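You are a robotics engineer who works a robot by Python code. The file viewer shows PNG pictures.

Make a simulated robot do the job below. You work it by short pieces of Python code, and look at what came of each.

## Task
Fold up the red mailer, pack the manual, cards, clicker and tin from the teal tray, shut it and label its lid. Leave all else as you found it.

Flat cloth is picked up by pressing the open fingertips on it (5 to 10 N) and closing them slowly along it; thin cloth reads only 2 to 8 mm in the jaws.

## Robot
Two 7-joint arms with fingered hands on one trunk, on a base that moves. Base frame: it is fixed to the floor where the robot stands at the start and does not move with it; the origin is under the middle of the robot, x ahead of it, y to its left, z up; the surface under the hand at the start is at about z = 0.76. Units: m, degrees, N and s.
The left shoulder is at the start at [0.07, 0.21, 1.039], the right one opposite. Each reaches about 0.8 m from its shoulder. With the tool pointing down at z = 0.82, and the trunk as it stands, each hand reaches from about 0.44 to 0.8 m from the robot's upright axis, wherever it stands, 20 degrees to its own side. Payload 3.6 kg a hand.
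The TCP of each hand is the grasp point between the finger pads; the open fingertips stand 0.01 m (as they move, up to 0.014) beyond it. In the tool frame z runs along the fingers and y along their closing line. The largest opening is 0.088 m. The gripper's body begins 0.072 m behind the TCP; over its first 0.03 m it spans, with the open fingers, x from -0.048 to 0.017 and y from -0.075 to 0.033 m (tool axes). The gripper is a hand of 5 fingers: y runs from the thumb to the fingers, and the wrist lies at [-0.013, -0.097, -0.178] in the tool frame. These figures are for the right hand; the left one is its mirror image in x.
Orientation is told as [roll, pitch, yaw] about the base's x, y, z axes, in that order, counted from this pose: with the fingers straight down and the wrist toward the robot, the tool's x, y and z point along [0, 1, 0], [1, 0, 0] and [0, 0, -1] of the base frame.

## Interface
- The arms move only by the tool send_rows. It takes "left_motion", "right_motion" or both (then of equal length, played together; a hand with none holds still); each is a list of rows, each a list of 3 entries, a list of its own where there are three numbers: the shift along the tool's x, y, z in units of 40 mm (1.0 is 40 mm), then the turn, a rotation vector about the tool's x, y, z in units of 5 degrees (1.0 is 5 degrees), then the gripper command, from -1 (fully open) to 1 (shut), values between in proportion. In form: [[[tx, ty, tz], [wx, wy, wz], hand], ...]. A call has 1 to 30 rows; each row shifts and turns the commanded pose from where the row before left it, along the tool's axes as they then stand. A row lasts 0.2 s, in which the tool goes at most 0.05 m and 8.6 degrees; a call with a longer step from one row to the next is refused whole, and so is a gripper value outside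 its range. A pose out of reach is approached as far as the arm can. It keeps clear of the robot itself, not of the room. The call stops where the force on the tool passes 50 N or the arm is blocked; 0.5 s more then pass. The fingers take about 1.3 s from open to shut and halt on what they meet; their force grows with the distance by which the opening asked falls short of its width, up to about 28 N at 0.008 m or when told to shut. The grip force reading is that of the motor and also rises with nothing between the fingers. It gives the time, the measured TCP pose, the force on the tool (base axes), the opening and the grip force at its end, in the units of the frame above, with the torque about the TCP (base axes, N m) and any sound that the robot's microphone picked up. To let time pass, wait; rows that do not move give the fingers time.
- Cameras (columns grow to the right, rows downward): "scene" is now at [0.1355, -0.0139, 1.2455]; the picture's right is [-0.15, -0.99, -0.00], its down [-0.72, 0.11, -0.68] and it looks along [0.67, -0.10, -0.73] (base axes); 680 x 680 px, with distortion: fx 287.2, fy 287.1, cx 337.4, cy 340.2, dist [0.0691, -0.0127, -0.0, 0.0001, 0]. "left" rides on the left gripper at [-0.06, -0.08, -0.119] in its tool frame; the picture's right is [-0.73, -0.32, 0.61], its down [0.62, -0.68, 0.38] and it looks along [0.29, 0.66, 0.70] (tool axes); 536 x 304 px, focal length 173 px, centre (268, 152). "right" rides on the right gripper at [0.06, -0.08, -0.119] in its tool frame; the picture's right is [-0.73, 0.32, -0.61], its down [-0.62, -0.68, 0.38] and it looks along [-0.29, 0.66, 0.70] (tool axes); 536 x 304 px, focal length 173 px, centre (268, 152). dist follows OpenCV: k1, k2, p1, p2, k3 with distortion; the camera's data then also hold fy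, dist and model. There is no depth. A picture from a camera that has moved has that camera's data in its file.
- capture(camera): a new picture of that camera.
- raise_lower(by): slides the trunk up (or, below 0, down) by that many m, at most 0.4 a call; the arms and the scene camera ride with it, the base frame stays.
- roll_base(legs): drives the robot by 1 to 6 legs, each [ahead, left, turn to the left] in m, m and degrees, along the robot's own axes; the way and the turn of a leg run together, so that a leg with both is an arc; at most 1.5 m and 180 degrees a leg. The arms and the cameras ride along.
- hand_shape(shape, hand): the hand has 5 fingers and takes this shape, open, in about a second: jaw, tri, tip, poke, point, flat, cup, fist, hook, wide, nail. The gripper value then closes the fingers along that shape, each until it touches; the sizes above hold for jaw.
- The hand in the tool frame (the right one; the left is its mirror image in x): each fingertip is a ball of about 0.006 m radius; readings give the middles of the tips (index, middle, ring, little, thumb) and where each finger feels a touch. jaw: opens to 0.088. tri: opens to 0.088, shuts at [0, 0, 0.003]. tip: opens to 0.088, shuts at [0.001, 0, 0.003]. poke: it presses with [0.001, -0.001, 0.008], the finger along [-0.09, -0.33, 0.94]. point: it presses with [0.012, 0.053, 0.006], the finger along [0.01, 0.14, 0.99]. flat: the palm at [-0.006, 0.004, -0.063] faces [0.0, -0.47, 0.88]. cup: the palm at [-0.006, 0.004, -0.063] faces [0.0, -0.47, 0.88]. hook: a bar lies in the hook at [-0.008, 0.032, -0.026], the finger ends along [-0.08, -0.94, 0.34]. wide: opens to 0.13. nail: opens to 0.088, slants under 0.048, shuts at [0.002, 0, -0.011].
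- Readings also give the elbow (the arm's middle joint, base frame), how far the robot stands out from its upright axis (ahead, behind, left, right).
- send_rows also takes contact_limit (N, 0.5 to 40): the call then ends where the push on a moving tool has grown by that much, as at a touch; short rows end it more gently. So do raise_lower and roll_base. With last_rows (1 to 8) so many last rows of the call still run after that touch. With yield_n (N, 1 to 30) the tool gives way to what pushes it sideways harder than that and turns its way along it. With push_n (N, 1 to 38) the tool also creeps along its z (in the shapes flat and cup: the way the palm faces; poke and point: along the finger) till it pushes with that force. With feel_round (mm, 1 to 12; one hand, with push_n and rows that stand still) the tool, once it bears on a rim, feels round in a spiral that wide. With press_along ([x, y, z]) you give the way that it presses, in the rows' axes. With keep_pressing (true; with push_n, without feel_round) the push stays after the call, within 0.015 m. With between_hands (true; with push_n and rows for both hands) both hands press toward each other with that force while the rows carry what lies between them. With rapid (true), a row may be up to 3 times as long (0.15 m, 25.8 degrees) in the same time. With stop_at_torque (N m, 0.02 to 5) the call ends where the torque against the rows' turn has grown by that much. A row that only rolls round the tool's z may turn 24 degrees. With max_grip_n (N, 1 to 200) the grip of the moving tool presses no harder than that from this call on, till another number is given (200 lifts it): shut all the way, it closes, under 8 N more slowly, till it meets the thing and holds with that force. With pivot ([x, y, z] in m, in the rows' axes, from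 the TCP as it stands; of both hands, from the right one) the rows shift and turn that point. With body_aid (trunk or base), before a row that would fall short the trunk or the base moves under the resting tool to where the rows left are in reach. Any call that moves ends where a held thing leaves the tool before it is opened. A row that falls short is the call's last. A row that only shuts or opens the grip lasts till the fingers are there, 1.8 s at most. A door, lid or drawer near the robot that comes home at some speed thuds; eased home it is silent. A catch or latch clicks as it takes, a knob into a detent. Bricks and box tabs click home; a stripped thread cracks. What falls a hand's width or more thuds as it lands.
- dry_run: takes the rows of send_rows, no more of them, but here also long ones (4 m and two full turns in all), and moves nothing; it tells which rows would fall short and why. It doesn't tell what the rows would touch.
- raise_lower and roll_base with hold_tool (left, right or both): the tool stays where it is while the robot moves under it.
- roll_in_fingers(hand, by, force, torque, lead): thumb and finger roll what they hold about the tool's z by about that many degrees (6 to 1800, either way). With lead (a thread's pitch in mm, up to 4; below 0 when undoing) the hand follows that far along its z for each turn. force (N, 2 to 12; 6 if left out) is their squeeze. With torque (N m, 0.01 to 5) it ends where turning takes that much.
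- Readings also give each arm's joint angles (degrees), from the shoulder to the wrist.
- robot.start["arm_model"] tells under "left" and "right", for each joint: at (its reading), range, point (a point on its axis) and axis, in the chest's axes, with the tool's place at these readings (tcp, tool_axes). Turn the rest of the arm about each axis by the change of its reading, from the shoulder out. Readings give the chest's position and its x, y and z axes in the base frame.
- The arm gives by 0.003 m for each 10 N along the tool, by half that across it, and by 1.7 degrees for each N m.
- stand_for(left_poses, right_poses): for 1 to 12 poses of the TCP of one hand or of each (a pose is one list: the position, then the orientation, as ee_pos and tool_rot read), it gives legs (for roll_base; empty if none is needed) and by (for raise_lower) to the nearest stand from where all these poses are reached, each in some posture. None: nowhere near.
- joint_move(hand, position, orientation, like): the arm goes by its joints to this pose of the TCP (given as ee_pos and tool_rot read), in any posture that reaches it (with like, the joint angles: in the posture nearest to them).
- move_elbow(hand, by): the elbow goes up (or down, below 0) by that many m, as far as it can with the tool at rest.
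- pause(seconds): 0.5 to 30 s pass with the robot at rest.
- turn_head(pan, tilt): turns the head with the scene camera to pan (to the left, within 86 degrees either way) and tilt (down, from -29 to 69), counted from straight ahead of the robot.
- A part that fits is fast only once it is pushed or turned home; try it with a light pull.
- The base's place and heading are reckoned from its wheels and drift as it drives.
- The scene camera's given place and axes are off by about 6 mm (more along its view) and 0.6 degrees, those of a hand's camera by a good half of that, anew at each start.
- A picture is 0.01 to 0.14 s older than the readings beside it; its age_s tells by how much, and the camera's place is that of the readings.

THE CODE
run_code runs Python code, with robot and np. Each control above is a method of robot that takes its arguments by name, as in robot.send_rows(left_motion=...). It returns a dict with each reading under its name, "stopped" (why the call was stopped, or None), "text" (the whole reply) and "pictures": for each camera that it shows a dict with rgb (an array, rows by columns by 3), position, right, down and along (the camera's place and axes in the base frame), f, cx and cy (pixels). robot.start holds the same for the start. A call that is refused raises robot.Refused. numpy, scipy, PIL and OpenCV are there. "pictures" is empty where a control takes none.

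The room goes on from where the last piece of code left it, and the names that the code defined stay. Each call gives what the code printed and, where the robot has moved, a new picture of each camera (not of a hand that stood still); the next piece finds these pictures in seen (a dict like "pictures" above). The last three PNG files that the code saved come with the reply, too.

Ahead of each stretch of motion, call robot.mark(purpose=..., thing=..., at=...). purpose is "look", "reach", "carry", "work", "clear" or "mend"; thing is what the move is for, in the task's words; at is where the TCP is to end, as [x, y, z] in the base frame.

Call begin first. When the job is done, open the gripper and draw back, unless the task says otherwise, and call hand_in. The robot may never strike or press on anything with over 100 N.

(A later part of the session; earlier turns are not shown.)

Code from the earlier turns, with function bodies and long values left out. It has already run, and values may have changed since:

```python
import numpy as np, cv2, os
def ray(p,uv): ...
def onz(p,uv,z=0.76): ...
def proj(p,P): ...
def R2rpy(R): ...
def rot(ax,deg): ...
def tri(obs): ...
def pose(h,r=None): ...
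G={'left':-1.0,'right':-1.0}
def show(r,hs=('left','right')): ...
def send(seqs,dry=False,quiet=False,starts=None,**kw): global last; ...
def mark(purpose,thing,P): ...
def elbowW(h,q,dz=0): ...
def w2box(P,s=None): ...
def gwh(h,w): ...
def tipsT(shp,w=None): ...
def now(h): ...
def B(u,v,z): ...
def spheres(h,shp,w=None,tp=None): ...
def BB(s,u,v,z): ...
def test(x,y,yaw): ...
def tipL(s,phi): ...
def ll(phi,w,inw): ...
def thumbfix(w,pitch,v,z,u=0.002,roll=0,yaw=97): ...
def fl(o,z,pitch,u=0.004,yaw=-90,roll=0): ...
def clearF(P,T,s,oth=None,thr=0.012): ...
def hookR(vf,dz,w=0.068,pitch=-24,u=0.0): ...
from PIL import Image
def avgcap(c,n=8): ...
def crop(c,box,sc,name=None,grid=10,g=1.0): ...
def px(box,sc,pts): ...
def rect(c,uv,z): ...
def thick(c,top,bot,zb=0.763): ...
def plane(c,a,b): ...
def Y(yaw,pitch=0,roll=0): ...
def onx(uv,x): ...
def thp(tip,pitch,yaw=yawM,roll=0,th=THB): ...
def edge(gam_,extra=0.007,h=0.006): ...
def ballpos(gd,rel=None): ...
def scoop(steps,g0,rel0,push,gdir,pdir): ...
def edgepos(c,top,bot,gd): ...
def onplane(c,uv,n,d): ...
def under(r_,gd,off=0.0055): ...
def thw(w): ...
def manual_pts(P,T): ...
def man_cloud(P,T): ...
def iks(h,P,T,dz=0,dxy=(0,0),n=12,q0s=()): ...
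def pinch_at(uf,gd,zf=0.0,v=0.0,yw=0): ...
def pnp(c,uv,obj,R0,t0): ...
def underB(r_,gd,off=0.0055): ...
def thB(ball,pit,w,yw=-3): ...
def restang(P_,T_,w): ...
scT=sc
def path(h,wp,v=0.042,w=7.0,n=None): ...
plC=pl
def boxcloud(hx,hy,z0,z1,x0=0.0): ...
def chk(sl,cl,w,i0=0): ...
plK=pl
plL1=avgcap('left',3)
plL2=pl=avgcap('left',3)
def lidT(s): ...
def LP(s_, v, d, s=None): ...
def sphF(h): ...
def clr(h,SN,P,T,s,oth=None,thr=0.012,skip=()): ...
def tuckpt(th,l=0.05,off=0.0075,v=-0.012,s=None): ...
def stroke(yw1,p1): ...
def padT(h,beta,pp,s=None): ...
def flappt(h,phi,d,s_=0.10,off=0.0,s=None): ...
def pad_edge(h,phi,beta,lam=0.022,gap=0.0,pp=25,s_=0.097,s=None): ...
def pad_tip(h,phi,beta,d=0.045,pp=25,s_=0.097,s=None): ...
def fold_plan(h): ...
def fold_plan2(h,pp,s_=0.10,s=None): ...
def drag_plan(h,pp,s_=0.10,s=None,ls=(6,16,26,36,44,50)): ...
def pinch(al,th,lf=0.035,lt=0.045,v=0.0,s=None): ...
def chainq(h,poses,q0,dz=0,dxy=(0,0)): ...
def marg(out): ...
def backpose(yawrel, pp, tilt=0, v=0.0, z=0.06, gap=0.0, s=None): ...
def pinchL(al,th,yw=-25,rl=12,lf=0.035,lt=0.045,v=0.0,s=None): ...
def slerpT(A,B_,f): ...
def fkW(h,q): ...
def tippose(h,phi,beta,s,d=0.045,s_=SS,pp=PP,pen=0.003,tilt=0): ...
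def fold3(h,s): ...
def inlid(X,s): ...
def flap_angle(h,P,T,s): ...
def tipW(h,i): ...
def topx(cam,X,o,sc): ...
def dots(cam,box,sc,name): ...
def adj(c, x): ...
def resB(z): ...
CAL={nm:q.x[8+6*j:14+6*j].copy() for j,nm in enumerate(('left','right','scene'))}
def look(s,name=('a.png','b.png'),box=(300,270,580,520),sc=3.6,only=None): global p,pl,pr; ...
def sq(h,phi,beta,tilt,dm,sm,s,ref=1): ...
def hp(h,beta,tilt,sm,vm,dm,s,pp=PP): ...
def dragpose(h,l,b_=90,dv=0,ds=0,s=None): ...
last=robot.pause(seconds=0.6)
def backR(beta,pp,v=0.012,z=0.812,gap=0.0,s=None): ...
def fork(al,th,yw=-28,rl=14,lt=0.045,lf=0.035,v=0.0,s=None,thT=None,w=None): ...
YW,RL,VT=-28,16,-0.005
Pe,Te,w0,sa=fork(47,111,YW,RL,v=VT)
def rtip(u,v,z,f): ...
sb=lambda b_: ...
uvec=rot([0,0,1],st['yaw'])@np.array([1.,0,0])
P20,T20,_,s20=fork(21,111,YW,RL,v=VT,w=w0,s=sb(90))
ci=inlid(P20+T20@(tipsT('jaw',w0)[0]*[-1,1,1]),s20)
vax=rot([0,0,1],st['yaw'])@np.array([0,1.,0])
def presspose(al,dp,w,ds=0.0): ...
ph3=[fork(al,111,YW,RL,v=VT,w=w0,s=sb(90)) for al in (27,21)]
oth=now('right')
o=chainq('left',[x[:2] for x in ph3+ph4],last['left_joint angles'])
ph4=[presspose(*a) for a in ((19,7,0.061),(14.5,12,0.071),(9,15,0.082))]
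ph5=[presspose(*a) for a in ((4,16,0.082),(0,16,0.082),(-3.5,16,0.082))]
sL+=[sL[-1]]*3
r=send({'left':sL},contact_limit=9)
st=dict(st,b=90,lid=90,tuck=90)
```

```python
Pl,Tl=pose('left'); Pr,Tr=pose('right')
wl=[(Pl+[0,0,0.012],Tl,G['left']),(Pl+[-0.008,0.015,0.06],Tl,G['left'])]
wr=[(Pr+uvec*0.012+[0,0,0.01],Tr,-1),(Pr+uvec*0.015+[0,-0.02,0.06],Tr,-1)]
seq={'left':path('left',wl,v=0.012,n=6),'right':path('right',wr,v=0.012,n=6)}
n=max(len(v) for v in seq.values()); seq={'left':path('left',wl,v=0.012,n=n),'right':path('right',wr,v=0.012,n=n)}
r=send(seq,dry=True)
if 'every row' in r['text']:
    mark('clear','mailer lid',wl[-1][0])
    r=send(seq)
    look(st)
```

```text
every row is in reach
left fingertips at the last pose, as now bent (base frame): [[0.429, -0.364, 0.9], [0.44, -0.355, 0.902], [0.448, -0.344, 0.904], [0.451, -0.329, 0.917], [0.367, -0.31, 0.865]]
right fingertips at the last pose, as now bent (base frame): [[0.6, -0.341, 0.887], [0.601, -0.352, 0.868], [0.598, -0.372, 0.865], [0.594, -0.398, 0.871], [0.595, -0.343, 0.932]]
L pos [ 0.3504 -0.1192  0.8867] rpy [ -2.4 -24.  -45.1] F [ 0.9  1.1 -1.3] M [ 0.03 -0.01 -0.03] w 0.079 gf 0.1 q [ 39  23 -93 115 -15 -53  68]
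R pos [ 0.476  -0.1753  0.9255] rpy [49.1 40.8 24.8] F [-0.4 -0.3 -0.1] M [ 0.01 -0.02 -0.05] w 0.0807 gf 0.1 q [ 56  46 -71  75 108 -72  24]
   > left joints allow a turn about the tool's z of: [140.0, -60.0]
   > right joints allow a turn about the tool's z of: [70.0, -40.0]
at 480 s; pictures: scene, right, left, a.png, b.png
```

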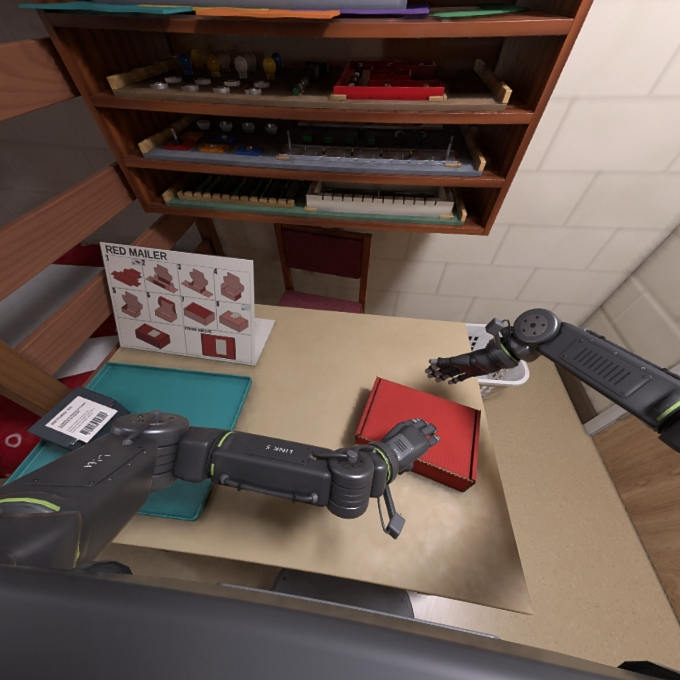

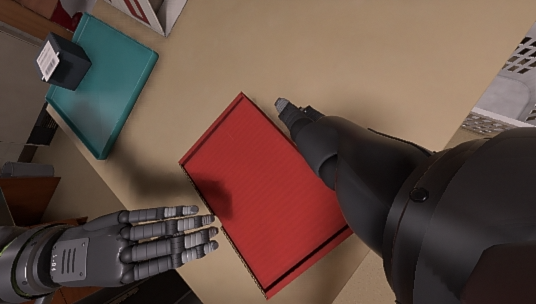

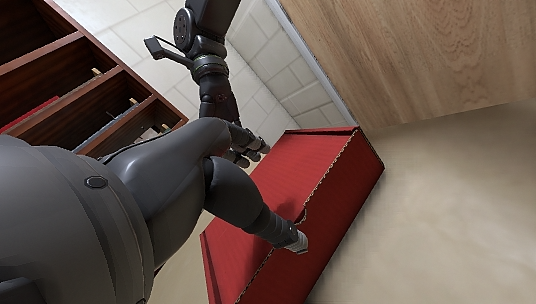

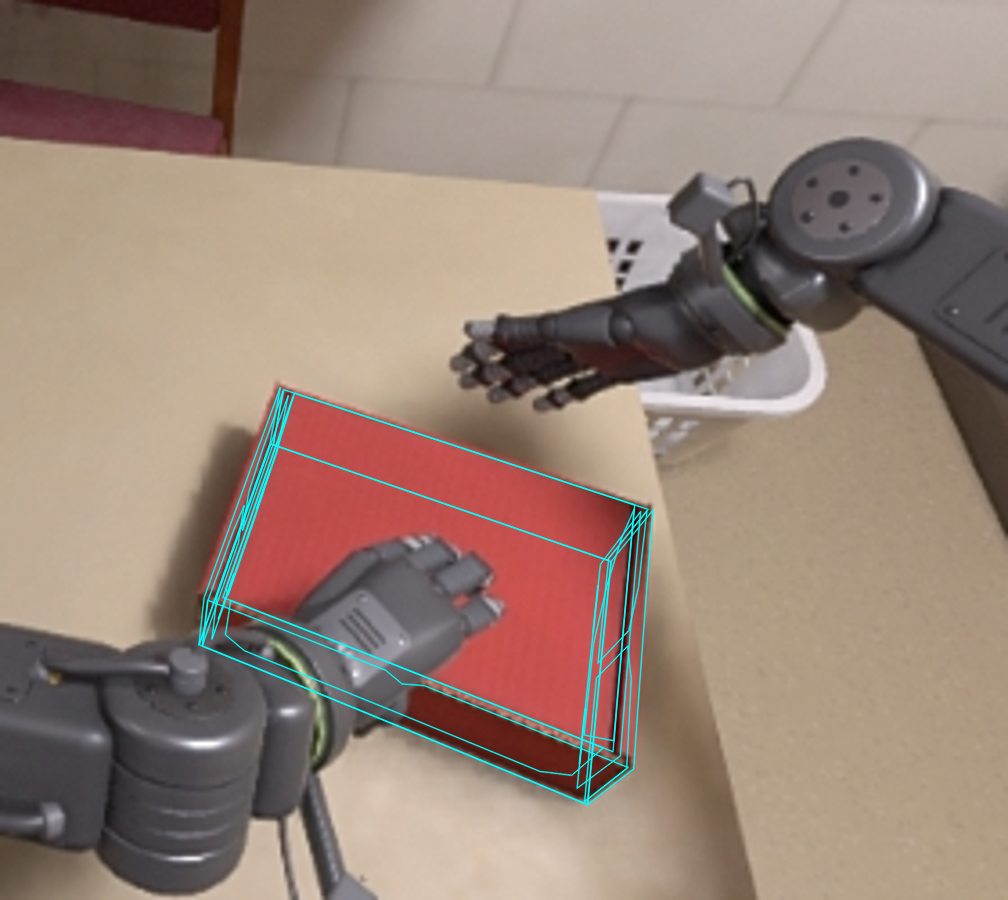

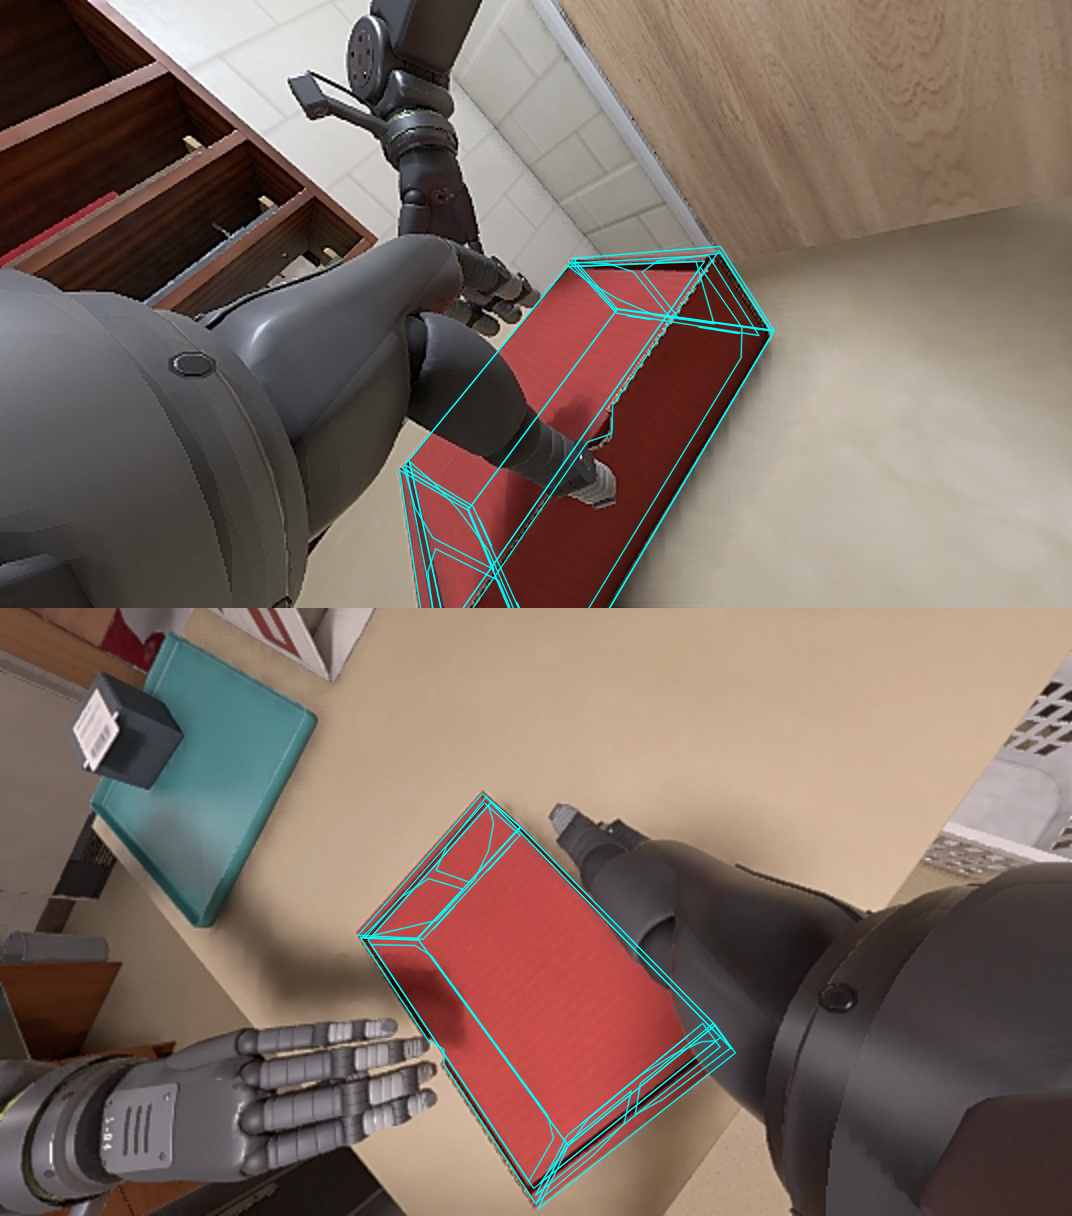

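```python
pa=adj(avgcap('scene',8),CAL['scene'])
crop(pa,(190,290,262,368),12,'c1.png',g=1.3)
ims=[cv2.resize(c['rgb'],None,fx=2,fy=2,interpolation=cv2.INTER_CUBIC) for c in (plL1,plL2)]
Image.fromarray(np.vstack(ims)).save('c2.png')
ims=[cv2.resize(c['rgb'],None,fx=2,fy=2,interpolation=cv2.INTER_CUBIC) for c in (plK,plC)]
Image.fromarray(np.vstack(ims)).save('c3.png')
```

```text
at 480 s; pictures: c1.png, c2.png, c3.png
```

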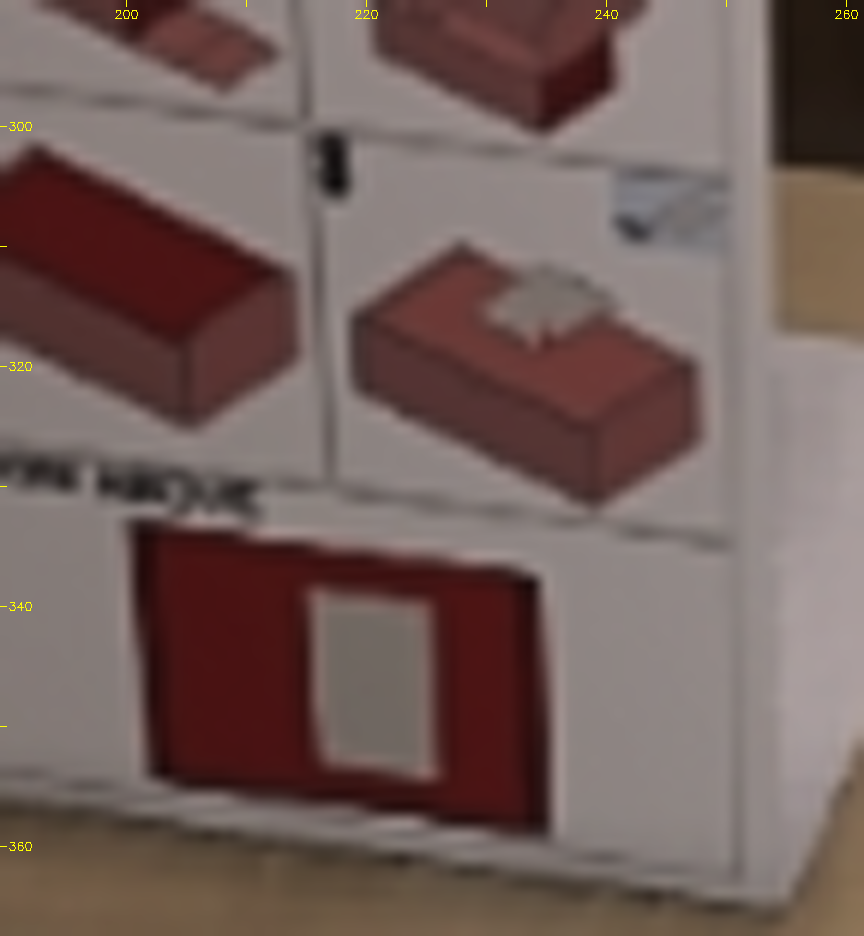

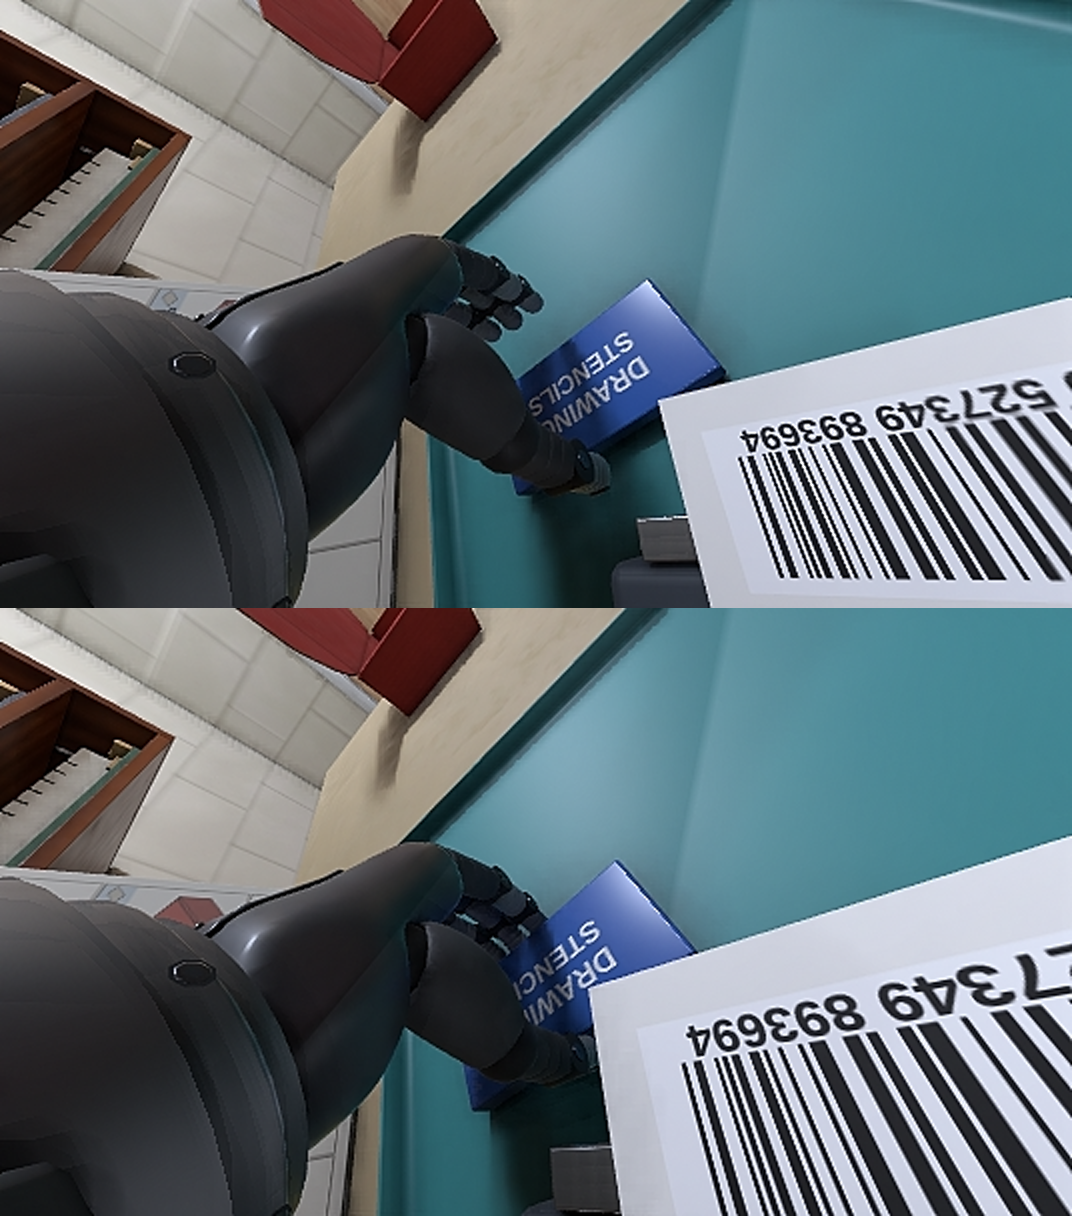

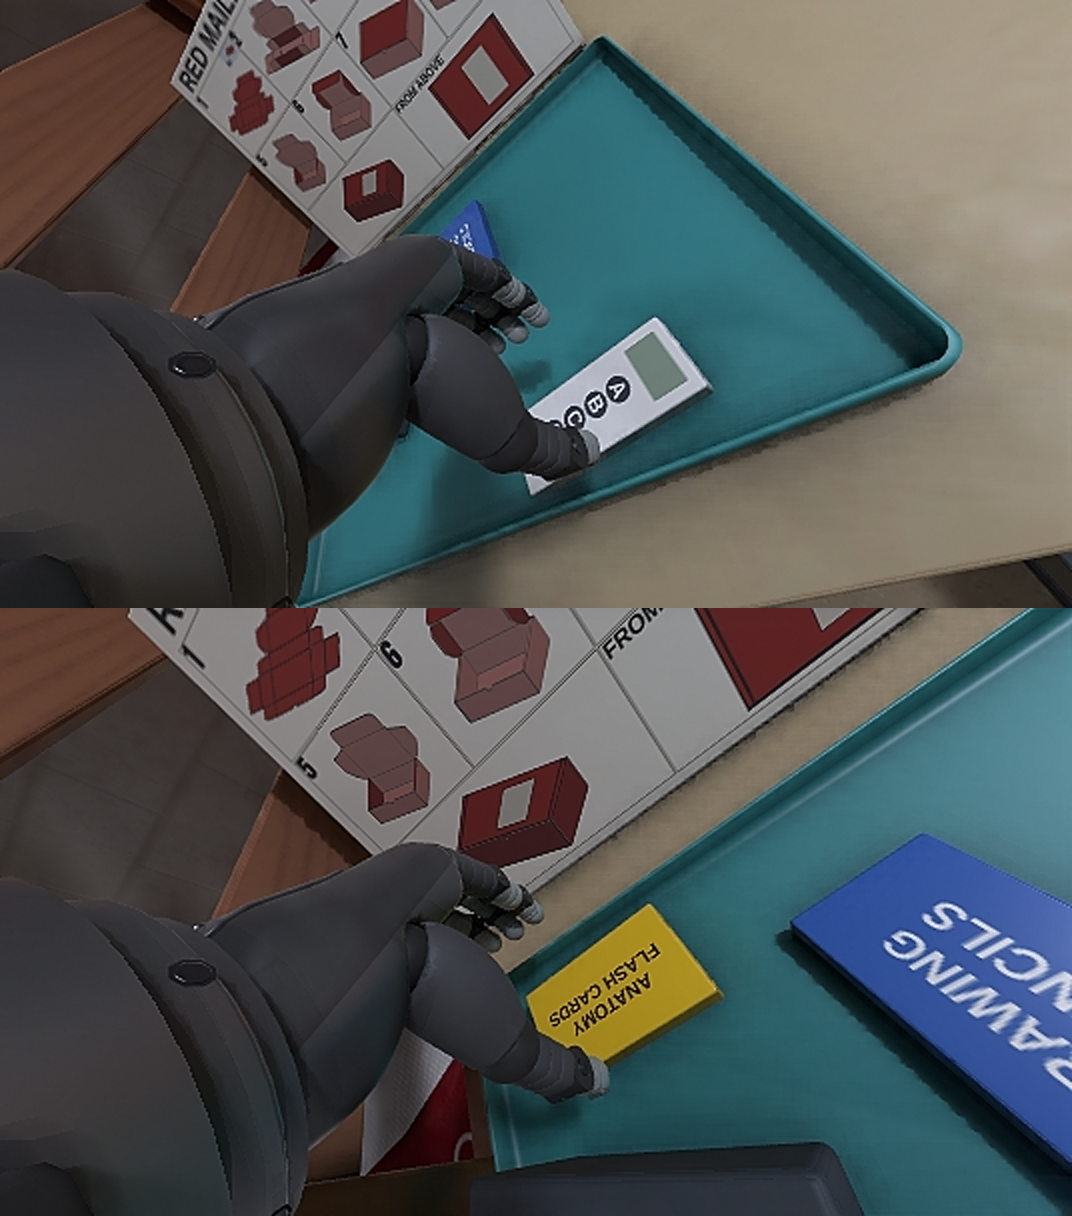

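```python
bc=np.array(px((190,290,0,0),12,[(132,522),(538,575),(552,835),(152,778)])); lc=np.array(px((190,290,0,0),12,[(310,588),(430,602),(438,780),(322,763)]))
def und(c,uv):
    d=ray(c,uv); A=np.c_[c['right'],c['down'],c['along']]; q_=d@A; return q_[:,:2]/q_[:,2:]
Hh=cv2.getPerspectiveTransform(np.float32(und(pa,bc)),np.float32([[0.0823,0.1238],[0.0823,-0.1238],[-0.0823,-0.1238],[-0.0823,0.1238]]))
L_=cv2.perspectiveTransform(np.float32(und(pa,lc))[None],Hh)[0]; print(np.round(L_,4),np.round(L_.mean(0),4))
crop(pa,(15,375,145,470),8,'c1.png',g=0.8)
ra=adj(avgcap('right',6),CAL['right']); crop(ra,(10,0,130,100),9,'c2.png',g=0.7)
print([k for k in ('scT','scB') if k in globals()]); print(np.round(scT['position'],3))
uv=proj(scT,np.array([[0.35,0.61,0.835]]))[0]; print(uv); x0,y0=int(uv[0])-70,int(uv[1])-60; crop(scT,(max(0,x0),y0,max(0,x0)+140,y0+120),7,'c3.png',g=0.7)
```

```text
[[ 0.0551  0.0161]
 [ 0.0563 -0.0572]
 [-0.0572 -0.0555]
 [-0.0567  0.016 ]] [-0.0006 -0.0201]
['scT', 'scB']
[0.13  0.006 1.473]
[ 89.3124 418.4133]
at 480 s; pictures: c1.png, c2.png, c3.png
```

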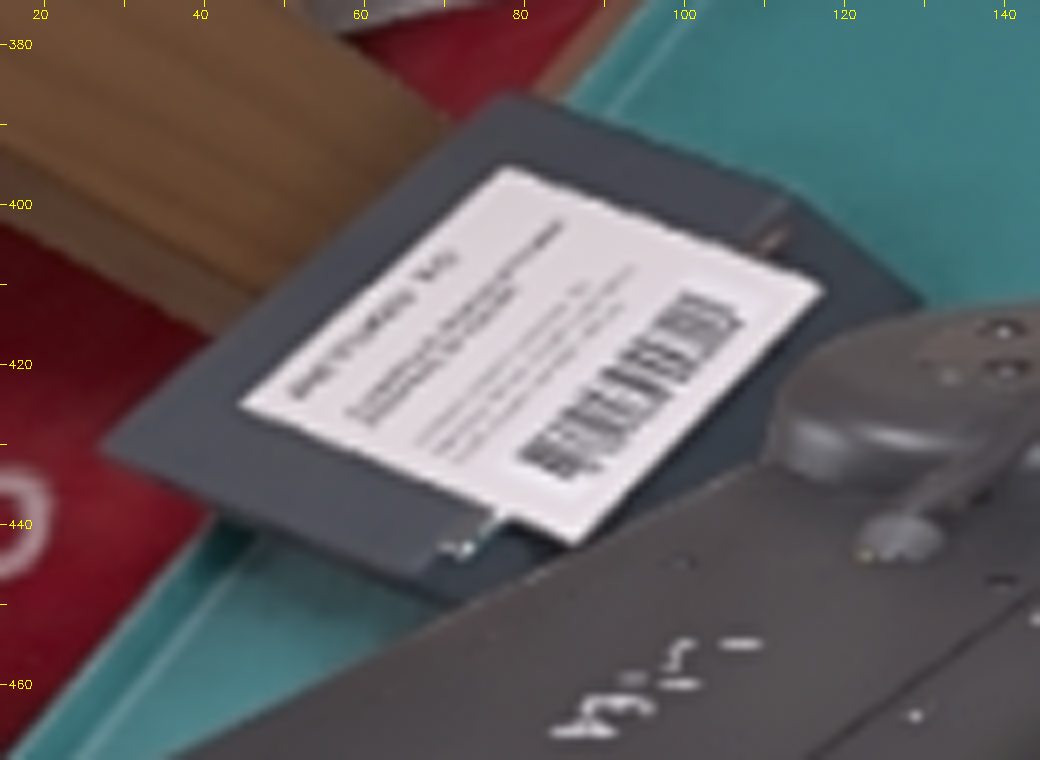

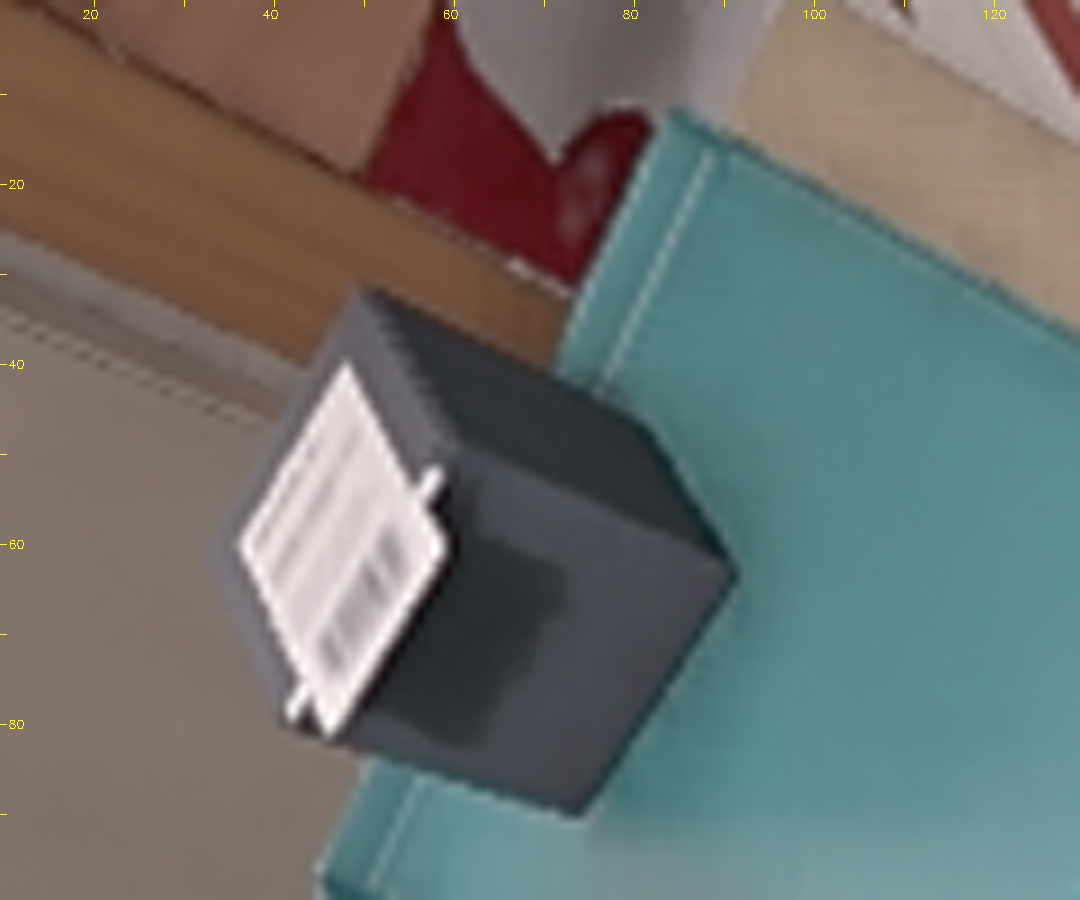

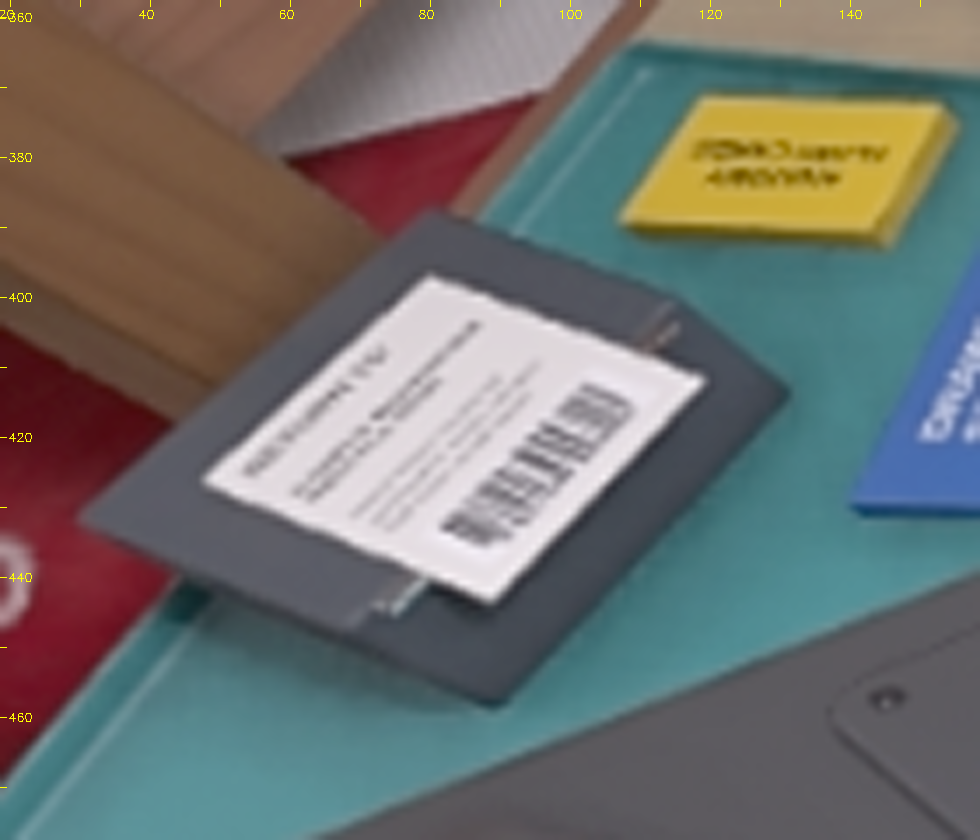

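```python
S=lambda uv:(pa,px((15,375,0,0),8,[uv])[0]); R_=lambda uv:(ra,px((10,0,0,0),9,[uv])[0])
l1=adj(plL1,CAL['left']); l2=adj(plL2,CAL['left'])
print('far-free L+L',tri([(l1,(329.5,200)),(l2,(294,188.5))]))
print('far-free L+L+S',tri([(l1,(329.5,200)),(l2,(294,188.5)),S((825,290))]))
LB={}
for nm,a_,b_ in (('far-back',(505,165),(347,362)),('far-free',(825,290),(448,548)),('near-free',(578,547),(330,740)),('near-back',(237,404),(238,545)),('body fb',(510,88),(362,285)),('body ff',(790,193),(458,440)),('body ff bottom',(928,303),(740,575))):
    X,e=tri([S(a_),R_(b_)]); LB[nm]=X; print(nm,np.round(X,4),e,'on z',np.round(onz(pa,[S(a_)[1]],0.834 if 'bottom' not in nm else 0.764),4))
for nm,a_ in (('plate far',(790,233)),('plate near',(468,552)),('body nf',(415,575)),('body nb',(100,447))): print(nm,np.round(onz(pa,[S(a_)[1]],0.834),4))
print('body nf bottom',np.round(onz(ra,[R_((580,818))[1]],0.764),4))
```

```text
far-free L+L (array([0.3848, 0.5509, 0.8324]), [0.0001, 0.0001])
far-free L+L+S (array([0.3844, 0.5511, 0.8328]), [0.0004, 0.0002, 0.0006])
far-back [0.4089 0.6616 0.8371] [0.0002, 0.0002] on z [[0.4105 0.6651 0.834 ]]
far-free [0.3825 0.5481 0.8361] [0.0001, 0.0001] on z [[0.3832 0.5499 0.834 ]]
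near-free [0.3073 0.5636 0.8372] [0.0003, 0.0003] on z [[0.3079 0.5663 0.834 ]]
near-back [0.3336 0.678  0.8381] [0.0001, 0.0001] on z [[0.3348 0.6824 0.834 ]]
body fb [0.4332 0.6792 0.8362] [0.0006, 0.0006] on z [[0.4349 0.6821 0.834 ]]
body ff [0.411  0.5792 0.8337] [0.0001, 0.0001] on z [[0.411 0.579 0.834]]
body ff bottom [0.4093 0.5759 0.7646] [0.0006, 0.0006] on z [[0.4102 0.5769 0.764 ]]
plate far [[0.3989 0.5708 0.834 ]]
plate near [[0.3038 0.593  0.834 ]]
body nf [[0.2969 0.6019 0.834 ]]
body nb [[0.3199 0.7078 0.834 ]]
body nf bottom [[0.2966 0.6051 0.764 ]]
at 480 s; pictures: none, as the robot has not moved
```

```python
LC=np.array([[0.3835,0.550,0.834],[0.308,0.5655,0.834],[0.3345,0.681,0.834],[0.410,0.664,0.834]])
EM=(LC[0]+LC[1])/2; AX=(LC[2]+LC[3])/2-EM; LL=np.linalg.norm(AX); AX/=LL; HD=np.degrees(np.arctan2(AX[1],AX[0])); print(EM,AX,LL,HD)
vax=rot([0,0,1],st['yaw'])@np.array([0,1.,0]); uvec=rot([0,0,1],st['yaw'])@np.array([1.,0,0])
for phi in (0,20,35,50):
    for t in (33,):
        T=Y(HD-phi,-(90-t)); P=EM+AX*0.011-T[:,2]*0.003
        print('phi',phi,'t',t,'wrist',np.round(P+T@[0.013,-0.097,-0.178],3),'cam',np.round(P+T@[-0.06,-0.08,-0.119],3))
        print('   pick',iks('left',P,T,0,(0,0),5,q0s=[[10,30,-20,100,0,30,60],[-20,30,0,100,0,30,90]])[:2])
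        for tl in (0,25):
            T2=rot(vax,tl)@Y(st['yaw']-phi,-(90-t)); P2=B(-0.042,-0.02,0.88)
            print('   place tilt',tl,np.round(R2rpy(T2)),iks('left',P2,T2,0,(0,0),4,q0s=[[20,15,-70,100,-20,-40,70]])[:1])
```

```text
[0.3458 0.5577 0.834 ] [0.225  0.9744 0.    ] 0.11777016812419021 76.99626693457046
phi 0 t 33 wrist [0.29  0.372 0.851] cam [0.374 0.413 0.833]
   pick [(24, [-7, 1, 30, 80, 75, 49, -66], [0.06, 0.23, 0.96]), (13, [2, -10, 49, 80, 50, 36, -55], [0.1, 0.18, 0.96])]
   place tilt 0 [  0. -57. -14.] [(10, [17, 3, -87, 82, -80, -71, 101], [0.16, 0.19, 0.97])]
   place tilt 25 [  0. -32. -14.] [(14, [14, 2, -75, 96, -50, -67, 71], [0.15, 0.19, 0.97])]
phi 20 t 33 wrist [0.226 0.404 0.851] cam [0.319 0.413 0.833]
   pick [(34, [-20, 11, 24, 84, 73, 38, -51], [-0.01, 0.28, 0.97]), (16, [-6, -7, 50, 84, 19, 20, -18], [0.05, 0.19, 0.96])]
   place tilt 0 [ -0. -57. -34.] [(34, [10, 11, -72, 90, -94, -38, 108], [0.13, 0.24, 0.96])]
   place tilt 25 [-10. -33. -27.] [(35, [16, 12, -72, 102, -36, -45, 69], [0.16, 0.25, 0.97])]
phi 35 t 33 wrist [0.187 0.441 0.851] cam [0.28  0.426 0.833]
   pick [(37, [-24, 14, 28, 82, 47, 28, -21], [-0.03, 0.3, 0.99]), (22, [-12, -1, 49, 82, -15, 22, 23], [0.02, 0.23, 0.96])]
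   place tilt 0 [  0. -57. -49.] [(42, [28, 19, -90, 90, -91, -37, 124], [0.21, 0.28, 1.0])]
   place tilt 25 [-17. -35. -37.] [(42, [45, 20, -100, 101, -38, -39, 106], [0.27, 0.29, 1.05])]
phi 50 t 33 wrist [0.16  0.487 0.851] cam [0.245 0.449 0.833]
   pick [(39, [-27, 20, 29, 76, 16, 31, 15], [-0.04, 0.33, 1.0]), (35, [-20, 12, 41, 76, -15, 31, 36], [-0.01, 0.29, 0.98])]
   place tilt 0 [  0. -57. -64.] [(42, [20, 19, -70, 87, 22, 17, 3], [0.18, 0.28, 0.99])]
   place tilt 25 [-24. -38. -46.] [(45, [30, 22, -77, 94, -17, -6, 71], [0.22, 0.3, 1.01])]
at 480 s; pictures: none, as the robot has not moved
```

```python
PHI,TT=22,33
TG=Y(HD-PHI,-(90-TT)); PG=EM+AX*0.011-TG[:,2]*0.003
gp=gwh('left',0.036); Pl,Tl=pose('left')
pre=PG-AX*0.05
wp=[(np.array([0.375,-0.02,0.93]),Y(-32,-32),G['left']),(np.array([0.40,0.20,0.935]),Y(5,-46),gp),(np.array([0.36,0.41,0.88]),Y(42,-55),gp),(pre,TG,gp)]
sL=path('left',wp,v=0.04); print(len(sL))
o=chainq('left',[x[:2] for x in sL]+[(PG,TG)],last['left_joint angles']); print([np.round(x[0]).astype(int).tolist() for x in o[::3]],np.round(o[-1][0]),marg(o))
print([np.round(elbowW('left',x[0]),2).tolist() for x in o[::4]])
for P,T,g in sL[::2]: print(np.round(P,3),np.round(P+T@[0.013,-0.097,-0.178],3),clr('left',spheres('left','jaw',0.06),P,T,st,thr=0.03))
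r=send({'left':sL},dry=True)
```

```text
19
[[38, 25, -92, 118, -18, -54, 69], [31, 41, -87, 130, -35, -62, 78], [23, 53, -84, 132, -51, -71, 94], [9, 60, -71, 129, -60, -80, 105], [-20, 54, -39, 119, -69, -80, 111], [-27, 46, -23, 104, -71, -80, 121], [-25, 44, -20, 91, -69, -80, 129]] [-23.  47. -18.  84. -67. -74. 134.] (1, np.float64(0.0))
[[0.25, 0.31, 1.04], [0.18, 0.41, 1.06], [0.13, 0.46, 1.09], [0.02, 0.44, 1.07], [-0.01, 0.42, 1.05]]
[ 0.355 -0.102  0.897] [0.248 0.023 1.016] []
[ 0.373 -0.034  0.928] [0.235 0.075 1.031] []
[0.385 0.039 0.932] [0.219 0.118 1.02 ] []
[0.395 0.115 0.934] [0.21  0.157 1.006] []
[0.4   0.19  0.935] [0.205 0.192 0.991] []
[0.394 0.264 0.927] [0.201 0.221 0.972] []
[0.378 0.338 0.905] [0.197 0.252 0.939] []
[0.36 0.41 0.88] [0.202 0.285 0.903] []
[0.344 0.48  0.853] [0.206 0.333 0.871] []
[0.336 0.518 0.836] [0.209 0.36  0.851] []
every row is in reach
left fingertips at the last pose, as now bent (base frame): [[0.32, 0.316, 0.872], [0.307, 0.323, 0.873], [0.294, 0.327, 0.874], [0.276, 0.322, 0.882], [0.291, 0.273, 0.794]]
at 480 s; pictures: scene
```

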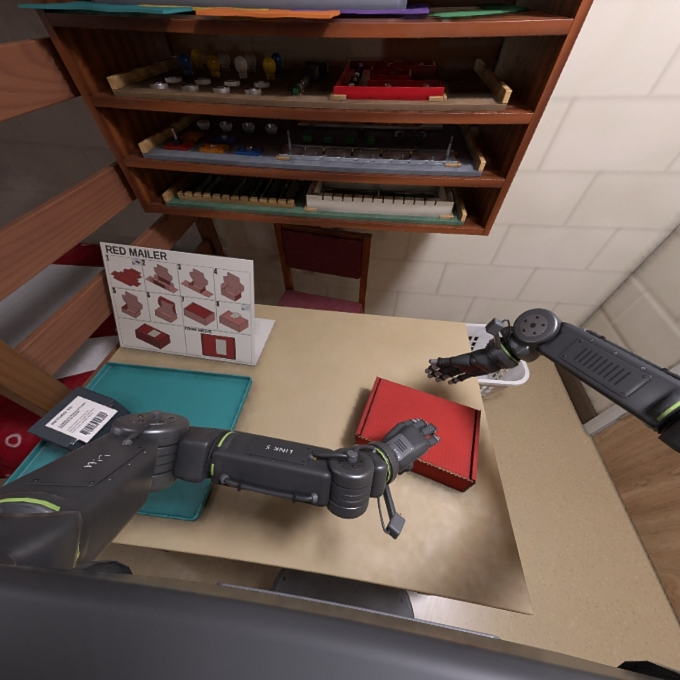

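```python
PHI,TT=30,33
TG=Y(HD-PHI,-(90-TT)); PG=EM+AX*0.011-TG[:,2]*0.003
pre=PG-AX*0.045
wp=[(np.array([0.39,-0.02,0.925]),Y(-38,-36),G['left']),(np.array([0.43,0.20,0.915]),Y(-10,-52),gp),(np.array([0.38,0.41,0.875]),Y(28,-57),gp),(pre,TG,gp)]
sL=path('left',wp,v=0.04); print(len(sL))
o=chainq('left',[x[:2] for x in sL]+[(PG,TG)],last['left_joint angles']); print([np.round(x[0]).astype(int).tolist() for x in o[::3]],np.round(o[-1][0]),marg(o))
print([clr('left',spheres('left','jaw',0.06),P,T,st,thr=0.025) for P,T,g in sL[::2]],np.round(pre+TG@[0.013,-0.097,-0.178],3))
r=send({'left':sL},dry=True)
if 'every row' in r['text']:
    mark('reach','label',pre)
    r=send({'left':sL})
    pa=adj(avgcap('scene',4),CAL['scene']); la=adj(avgcap('left',4),CAL['left'])
    def drawL(c,box,sc,name,pts=None,g=0.8):
        im=crop(c,box,sc,None,g=g); pts=LC if pts is None else pts
        uv=np.array([topx(c,x,box[:2],sc) for x in pts]).astype(np.int32); cv2.polylines(im,[uv],True,(0,255,0),1); Image.fromarray(im).save(name)
    drawL(la,(180,60,460,304),4,'c1.png'); drawL(pa,(15,355,215,505),5,'c2.png')
```

```text
19
[[38, 26, -92, 117, -18, -52, 69], [31, 44, -85, 125, -40, -47, 83], [22, 56, -80, 123, -63, -52, 106], [16, 64, -77, 117, -73, -66, 123], [2, 66, -66, 111, -71, -80, 129], [-21, 58, -37, 100, -71, -80, 133], [-24, 53, -29, 90, -68, -80, 138]] [-22.  55. -28.  83. -66. -75. 143.] (1, np.float64(0.0))
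[[], [], [], [], [], [], [], [], [], []] [0.189 0.384 0.851]
every row is in reach
left fingertips at the last pose, as now bent (base frame): [[0.322, 0.319, 0.872], [0.311, 0.327, 0.873], [0.299, 0.333, 0.874], [0.28, 0.33, 0.882], [0.288, 0.28, 0.794]]
L pos [0.3351 0.5231 0.8349] rpy [ -0.1 -56.9  47. ] F [-0.4  0.7  0.5] M [ 0.03 -0.01 -0.04] w 0.0361 gf 0.1 q [-31  40 -10  90 -80 -67 134]
   > left joints allow a turn about the tool's z of: [160.0, -240.0]
at 485 s; pictures: scene, left, c1.png, c2.png
```

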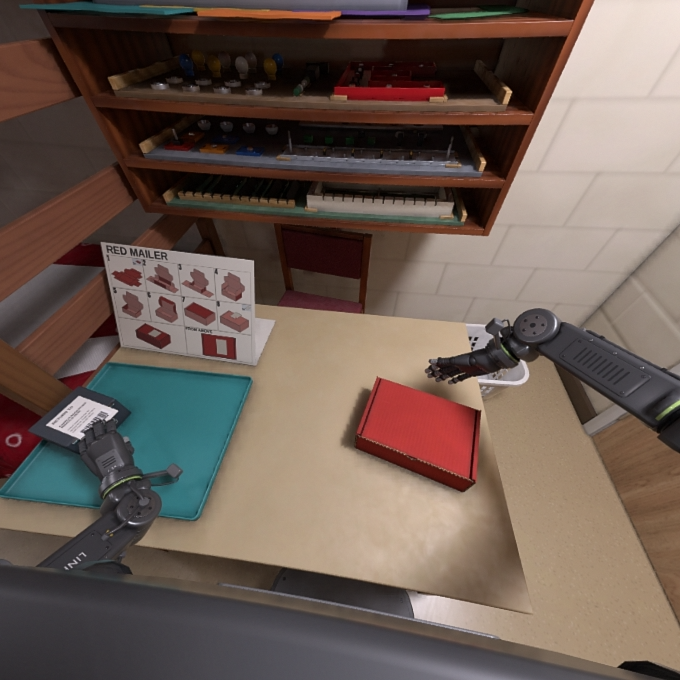

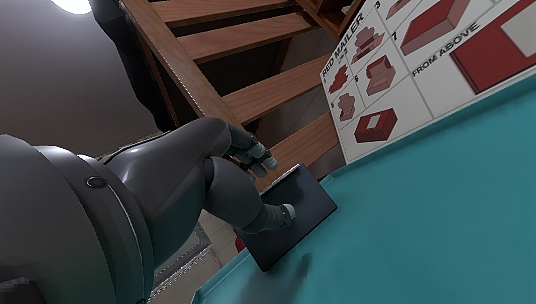

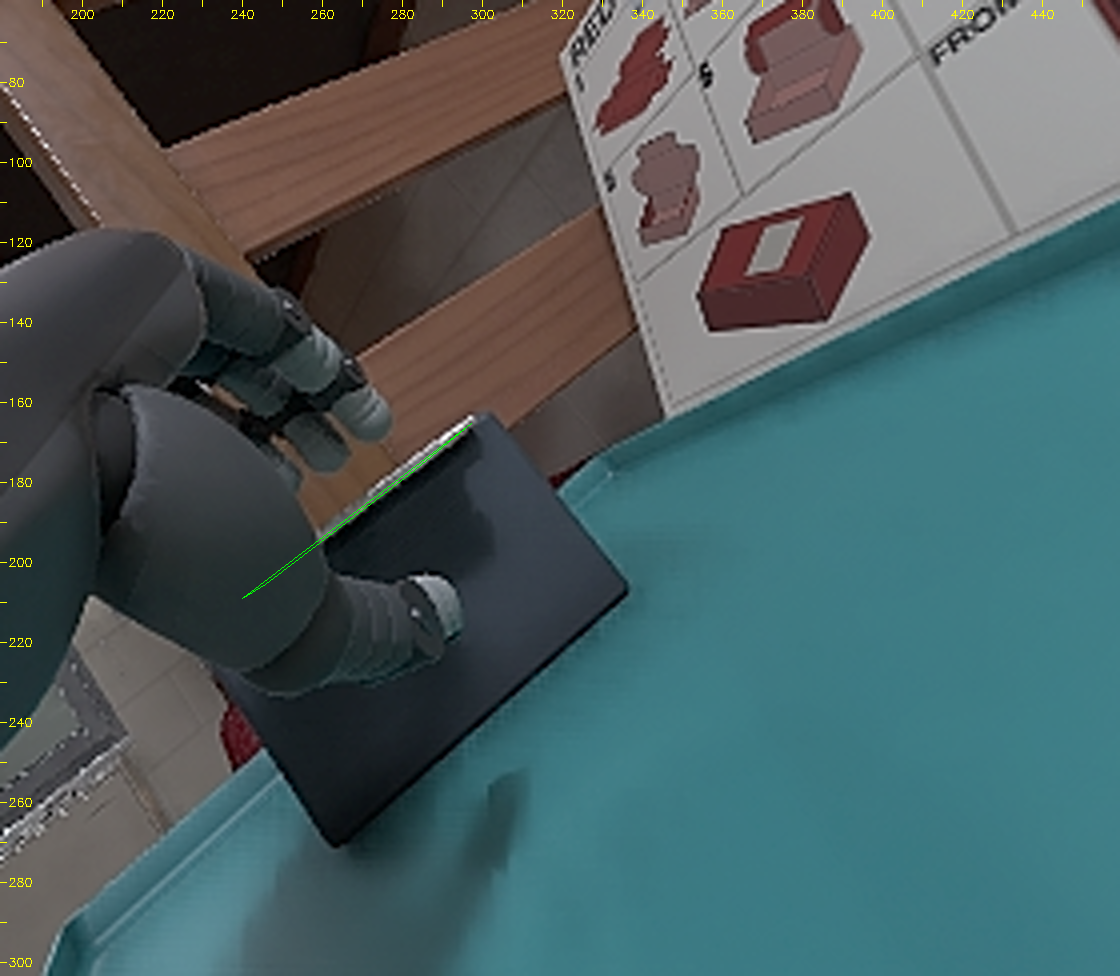

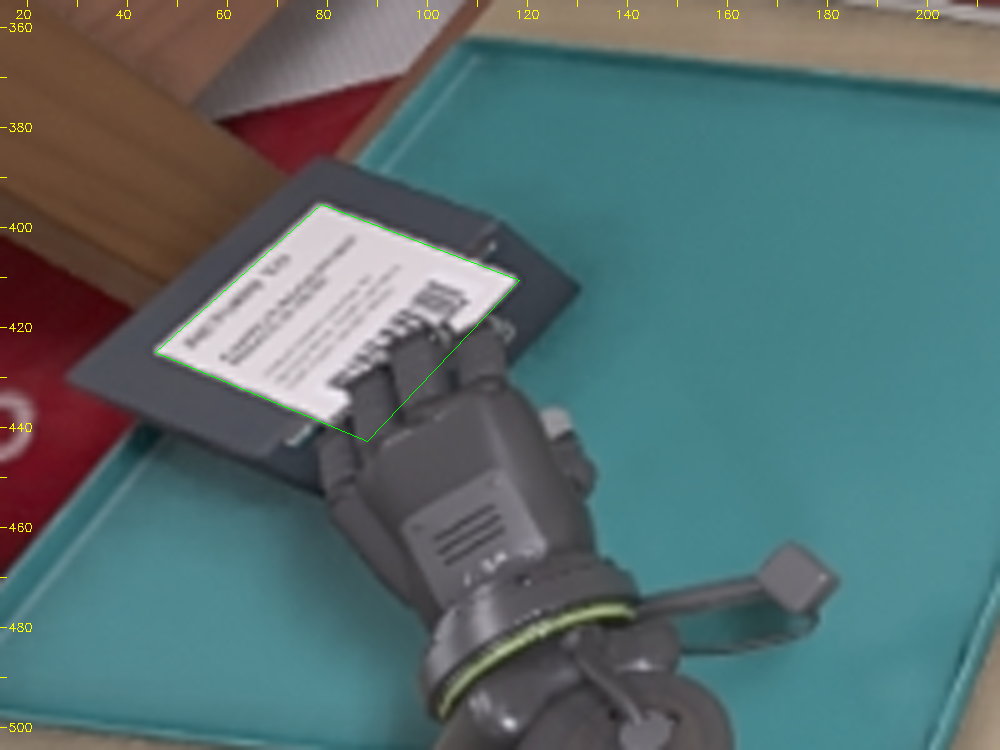

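```python
PG=EM+AX*0.0115-TG[:,2]*0.003+[0,0,0.0008]
sL=path('left',[(PG-AX*0.012,TG,gwh('left',0.028)),(PG,TG,gwh('left',0.022))],v=0.015)
mark('reach','label',PG)
r=send({'left':sL},contact_limit=5)
if not r['stopped']:
    last=robot.send_rows(left_motion=[[[0,0,0],[0,0,0],1]]*2,max_grip_n=10); G['left']=1; show(last,('left',))
print(last['left_fingertips'],[np.round([(tipW('left',i)-EM)@AX,tipW('left',i)[2]],4).tolist() for i in range(5)])
pa=adj(avgcap('scene',4),CAL['scene']); la=adj(avgcap('left',4),CAL['left'])
drawL(la,(200,100,400,280),5.5,'c1.png'); drawL(pa,(15,355,215,505),5,'c2.png')
```

```text
L pos [0.3478 0.5662 0.8359] rpy [ -0.1 -56.8  47. ] F [-0.1  0.2 -0.1] M [-0.02  0.   -0.02] w 0.0228 gf 0.1 q [-28  43  -9  84 -79 -62 138]
   > left joints allow a turn about the tool's z of: [160.0, -240.0]
L pos [0.3479 0.5655 0.8375] rpy [  0.1 -57.1  47.1] F [ 0.5 -0.2  4.2] M [ 0.1  -0.07  0.03] w 0.0053 gf 9.7 q [-28  43  -9  84 -79 -63 138]
   > left_mean force: [0.15, 0.04, 1.94]
   > left_touch: [[-0.0054, 0.0056, 0.0056], [0.0109, 0.0081, 0.008], [0.0222, 0.0042, 0.0033], -, [-0.0009, -0.0045, -0.0093]]
   > right_mean force: [-0.06, -0.19, 0.0]
   > left joints allow a turn about the tool's z of: [160.0, -240.0]
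[[-0.0051, 0.0083, 0.0045], [0.0092, 0.0112, 0.003], [0.0226, 0.0081, -0.0005], [0.0363, 0.0066, -0.01], [0.0004, -0.0031, 0.0005]] [[0.0127, 0.842], [0.0201, 0.8453], [0.0227, 0.8446], [0.0219, 0.8485], [0.0072, 0.8346]]
at 490 s; pictures: scene, left, c1.png, c2.png
```

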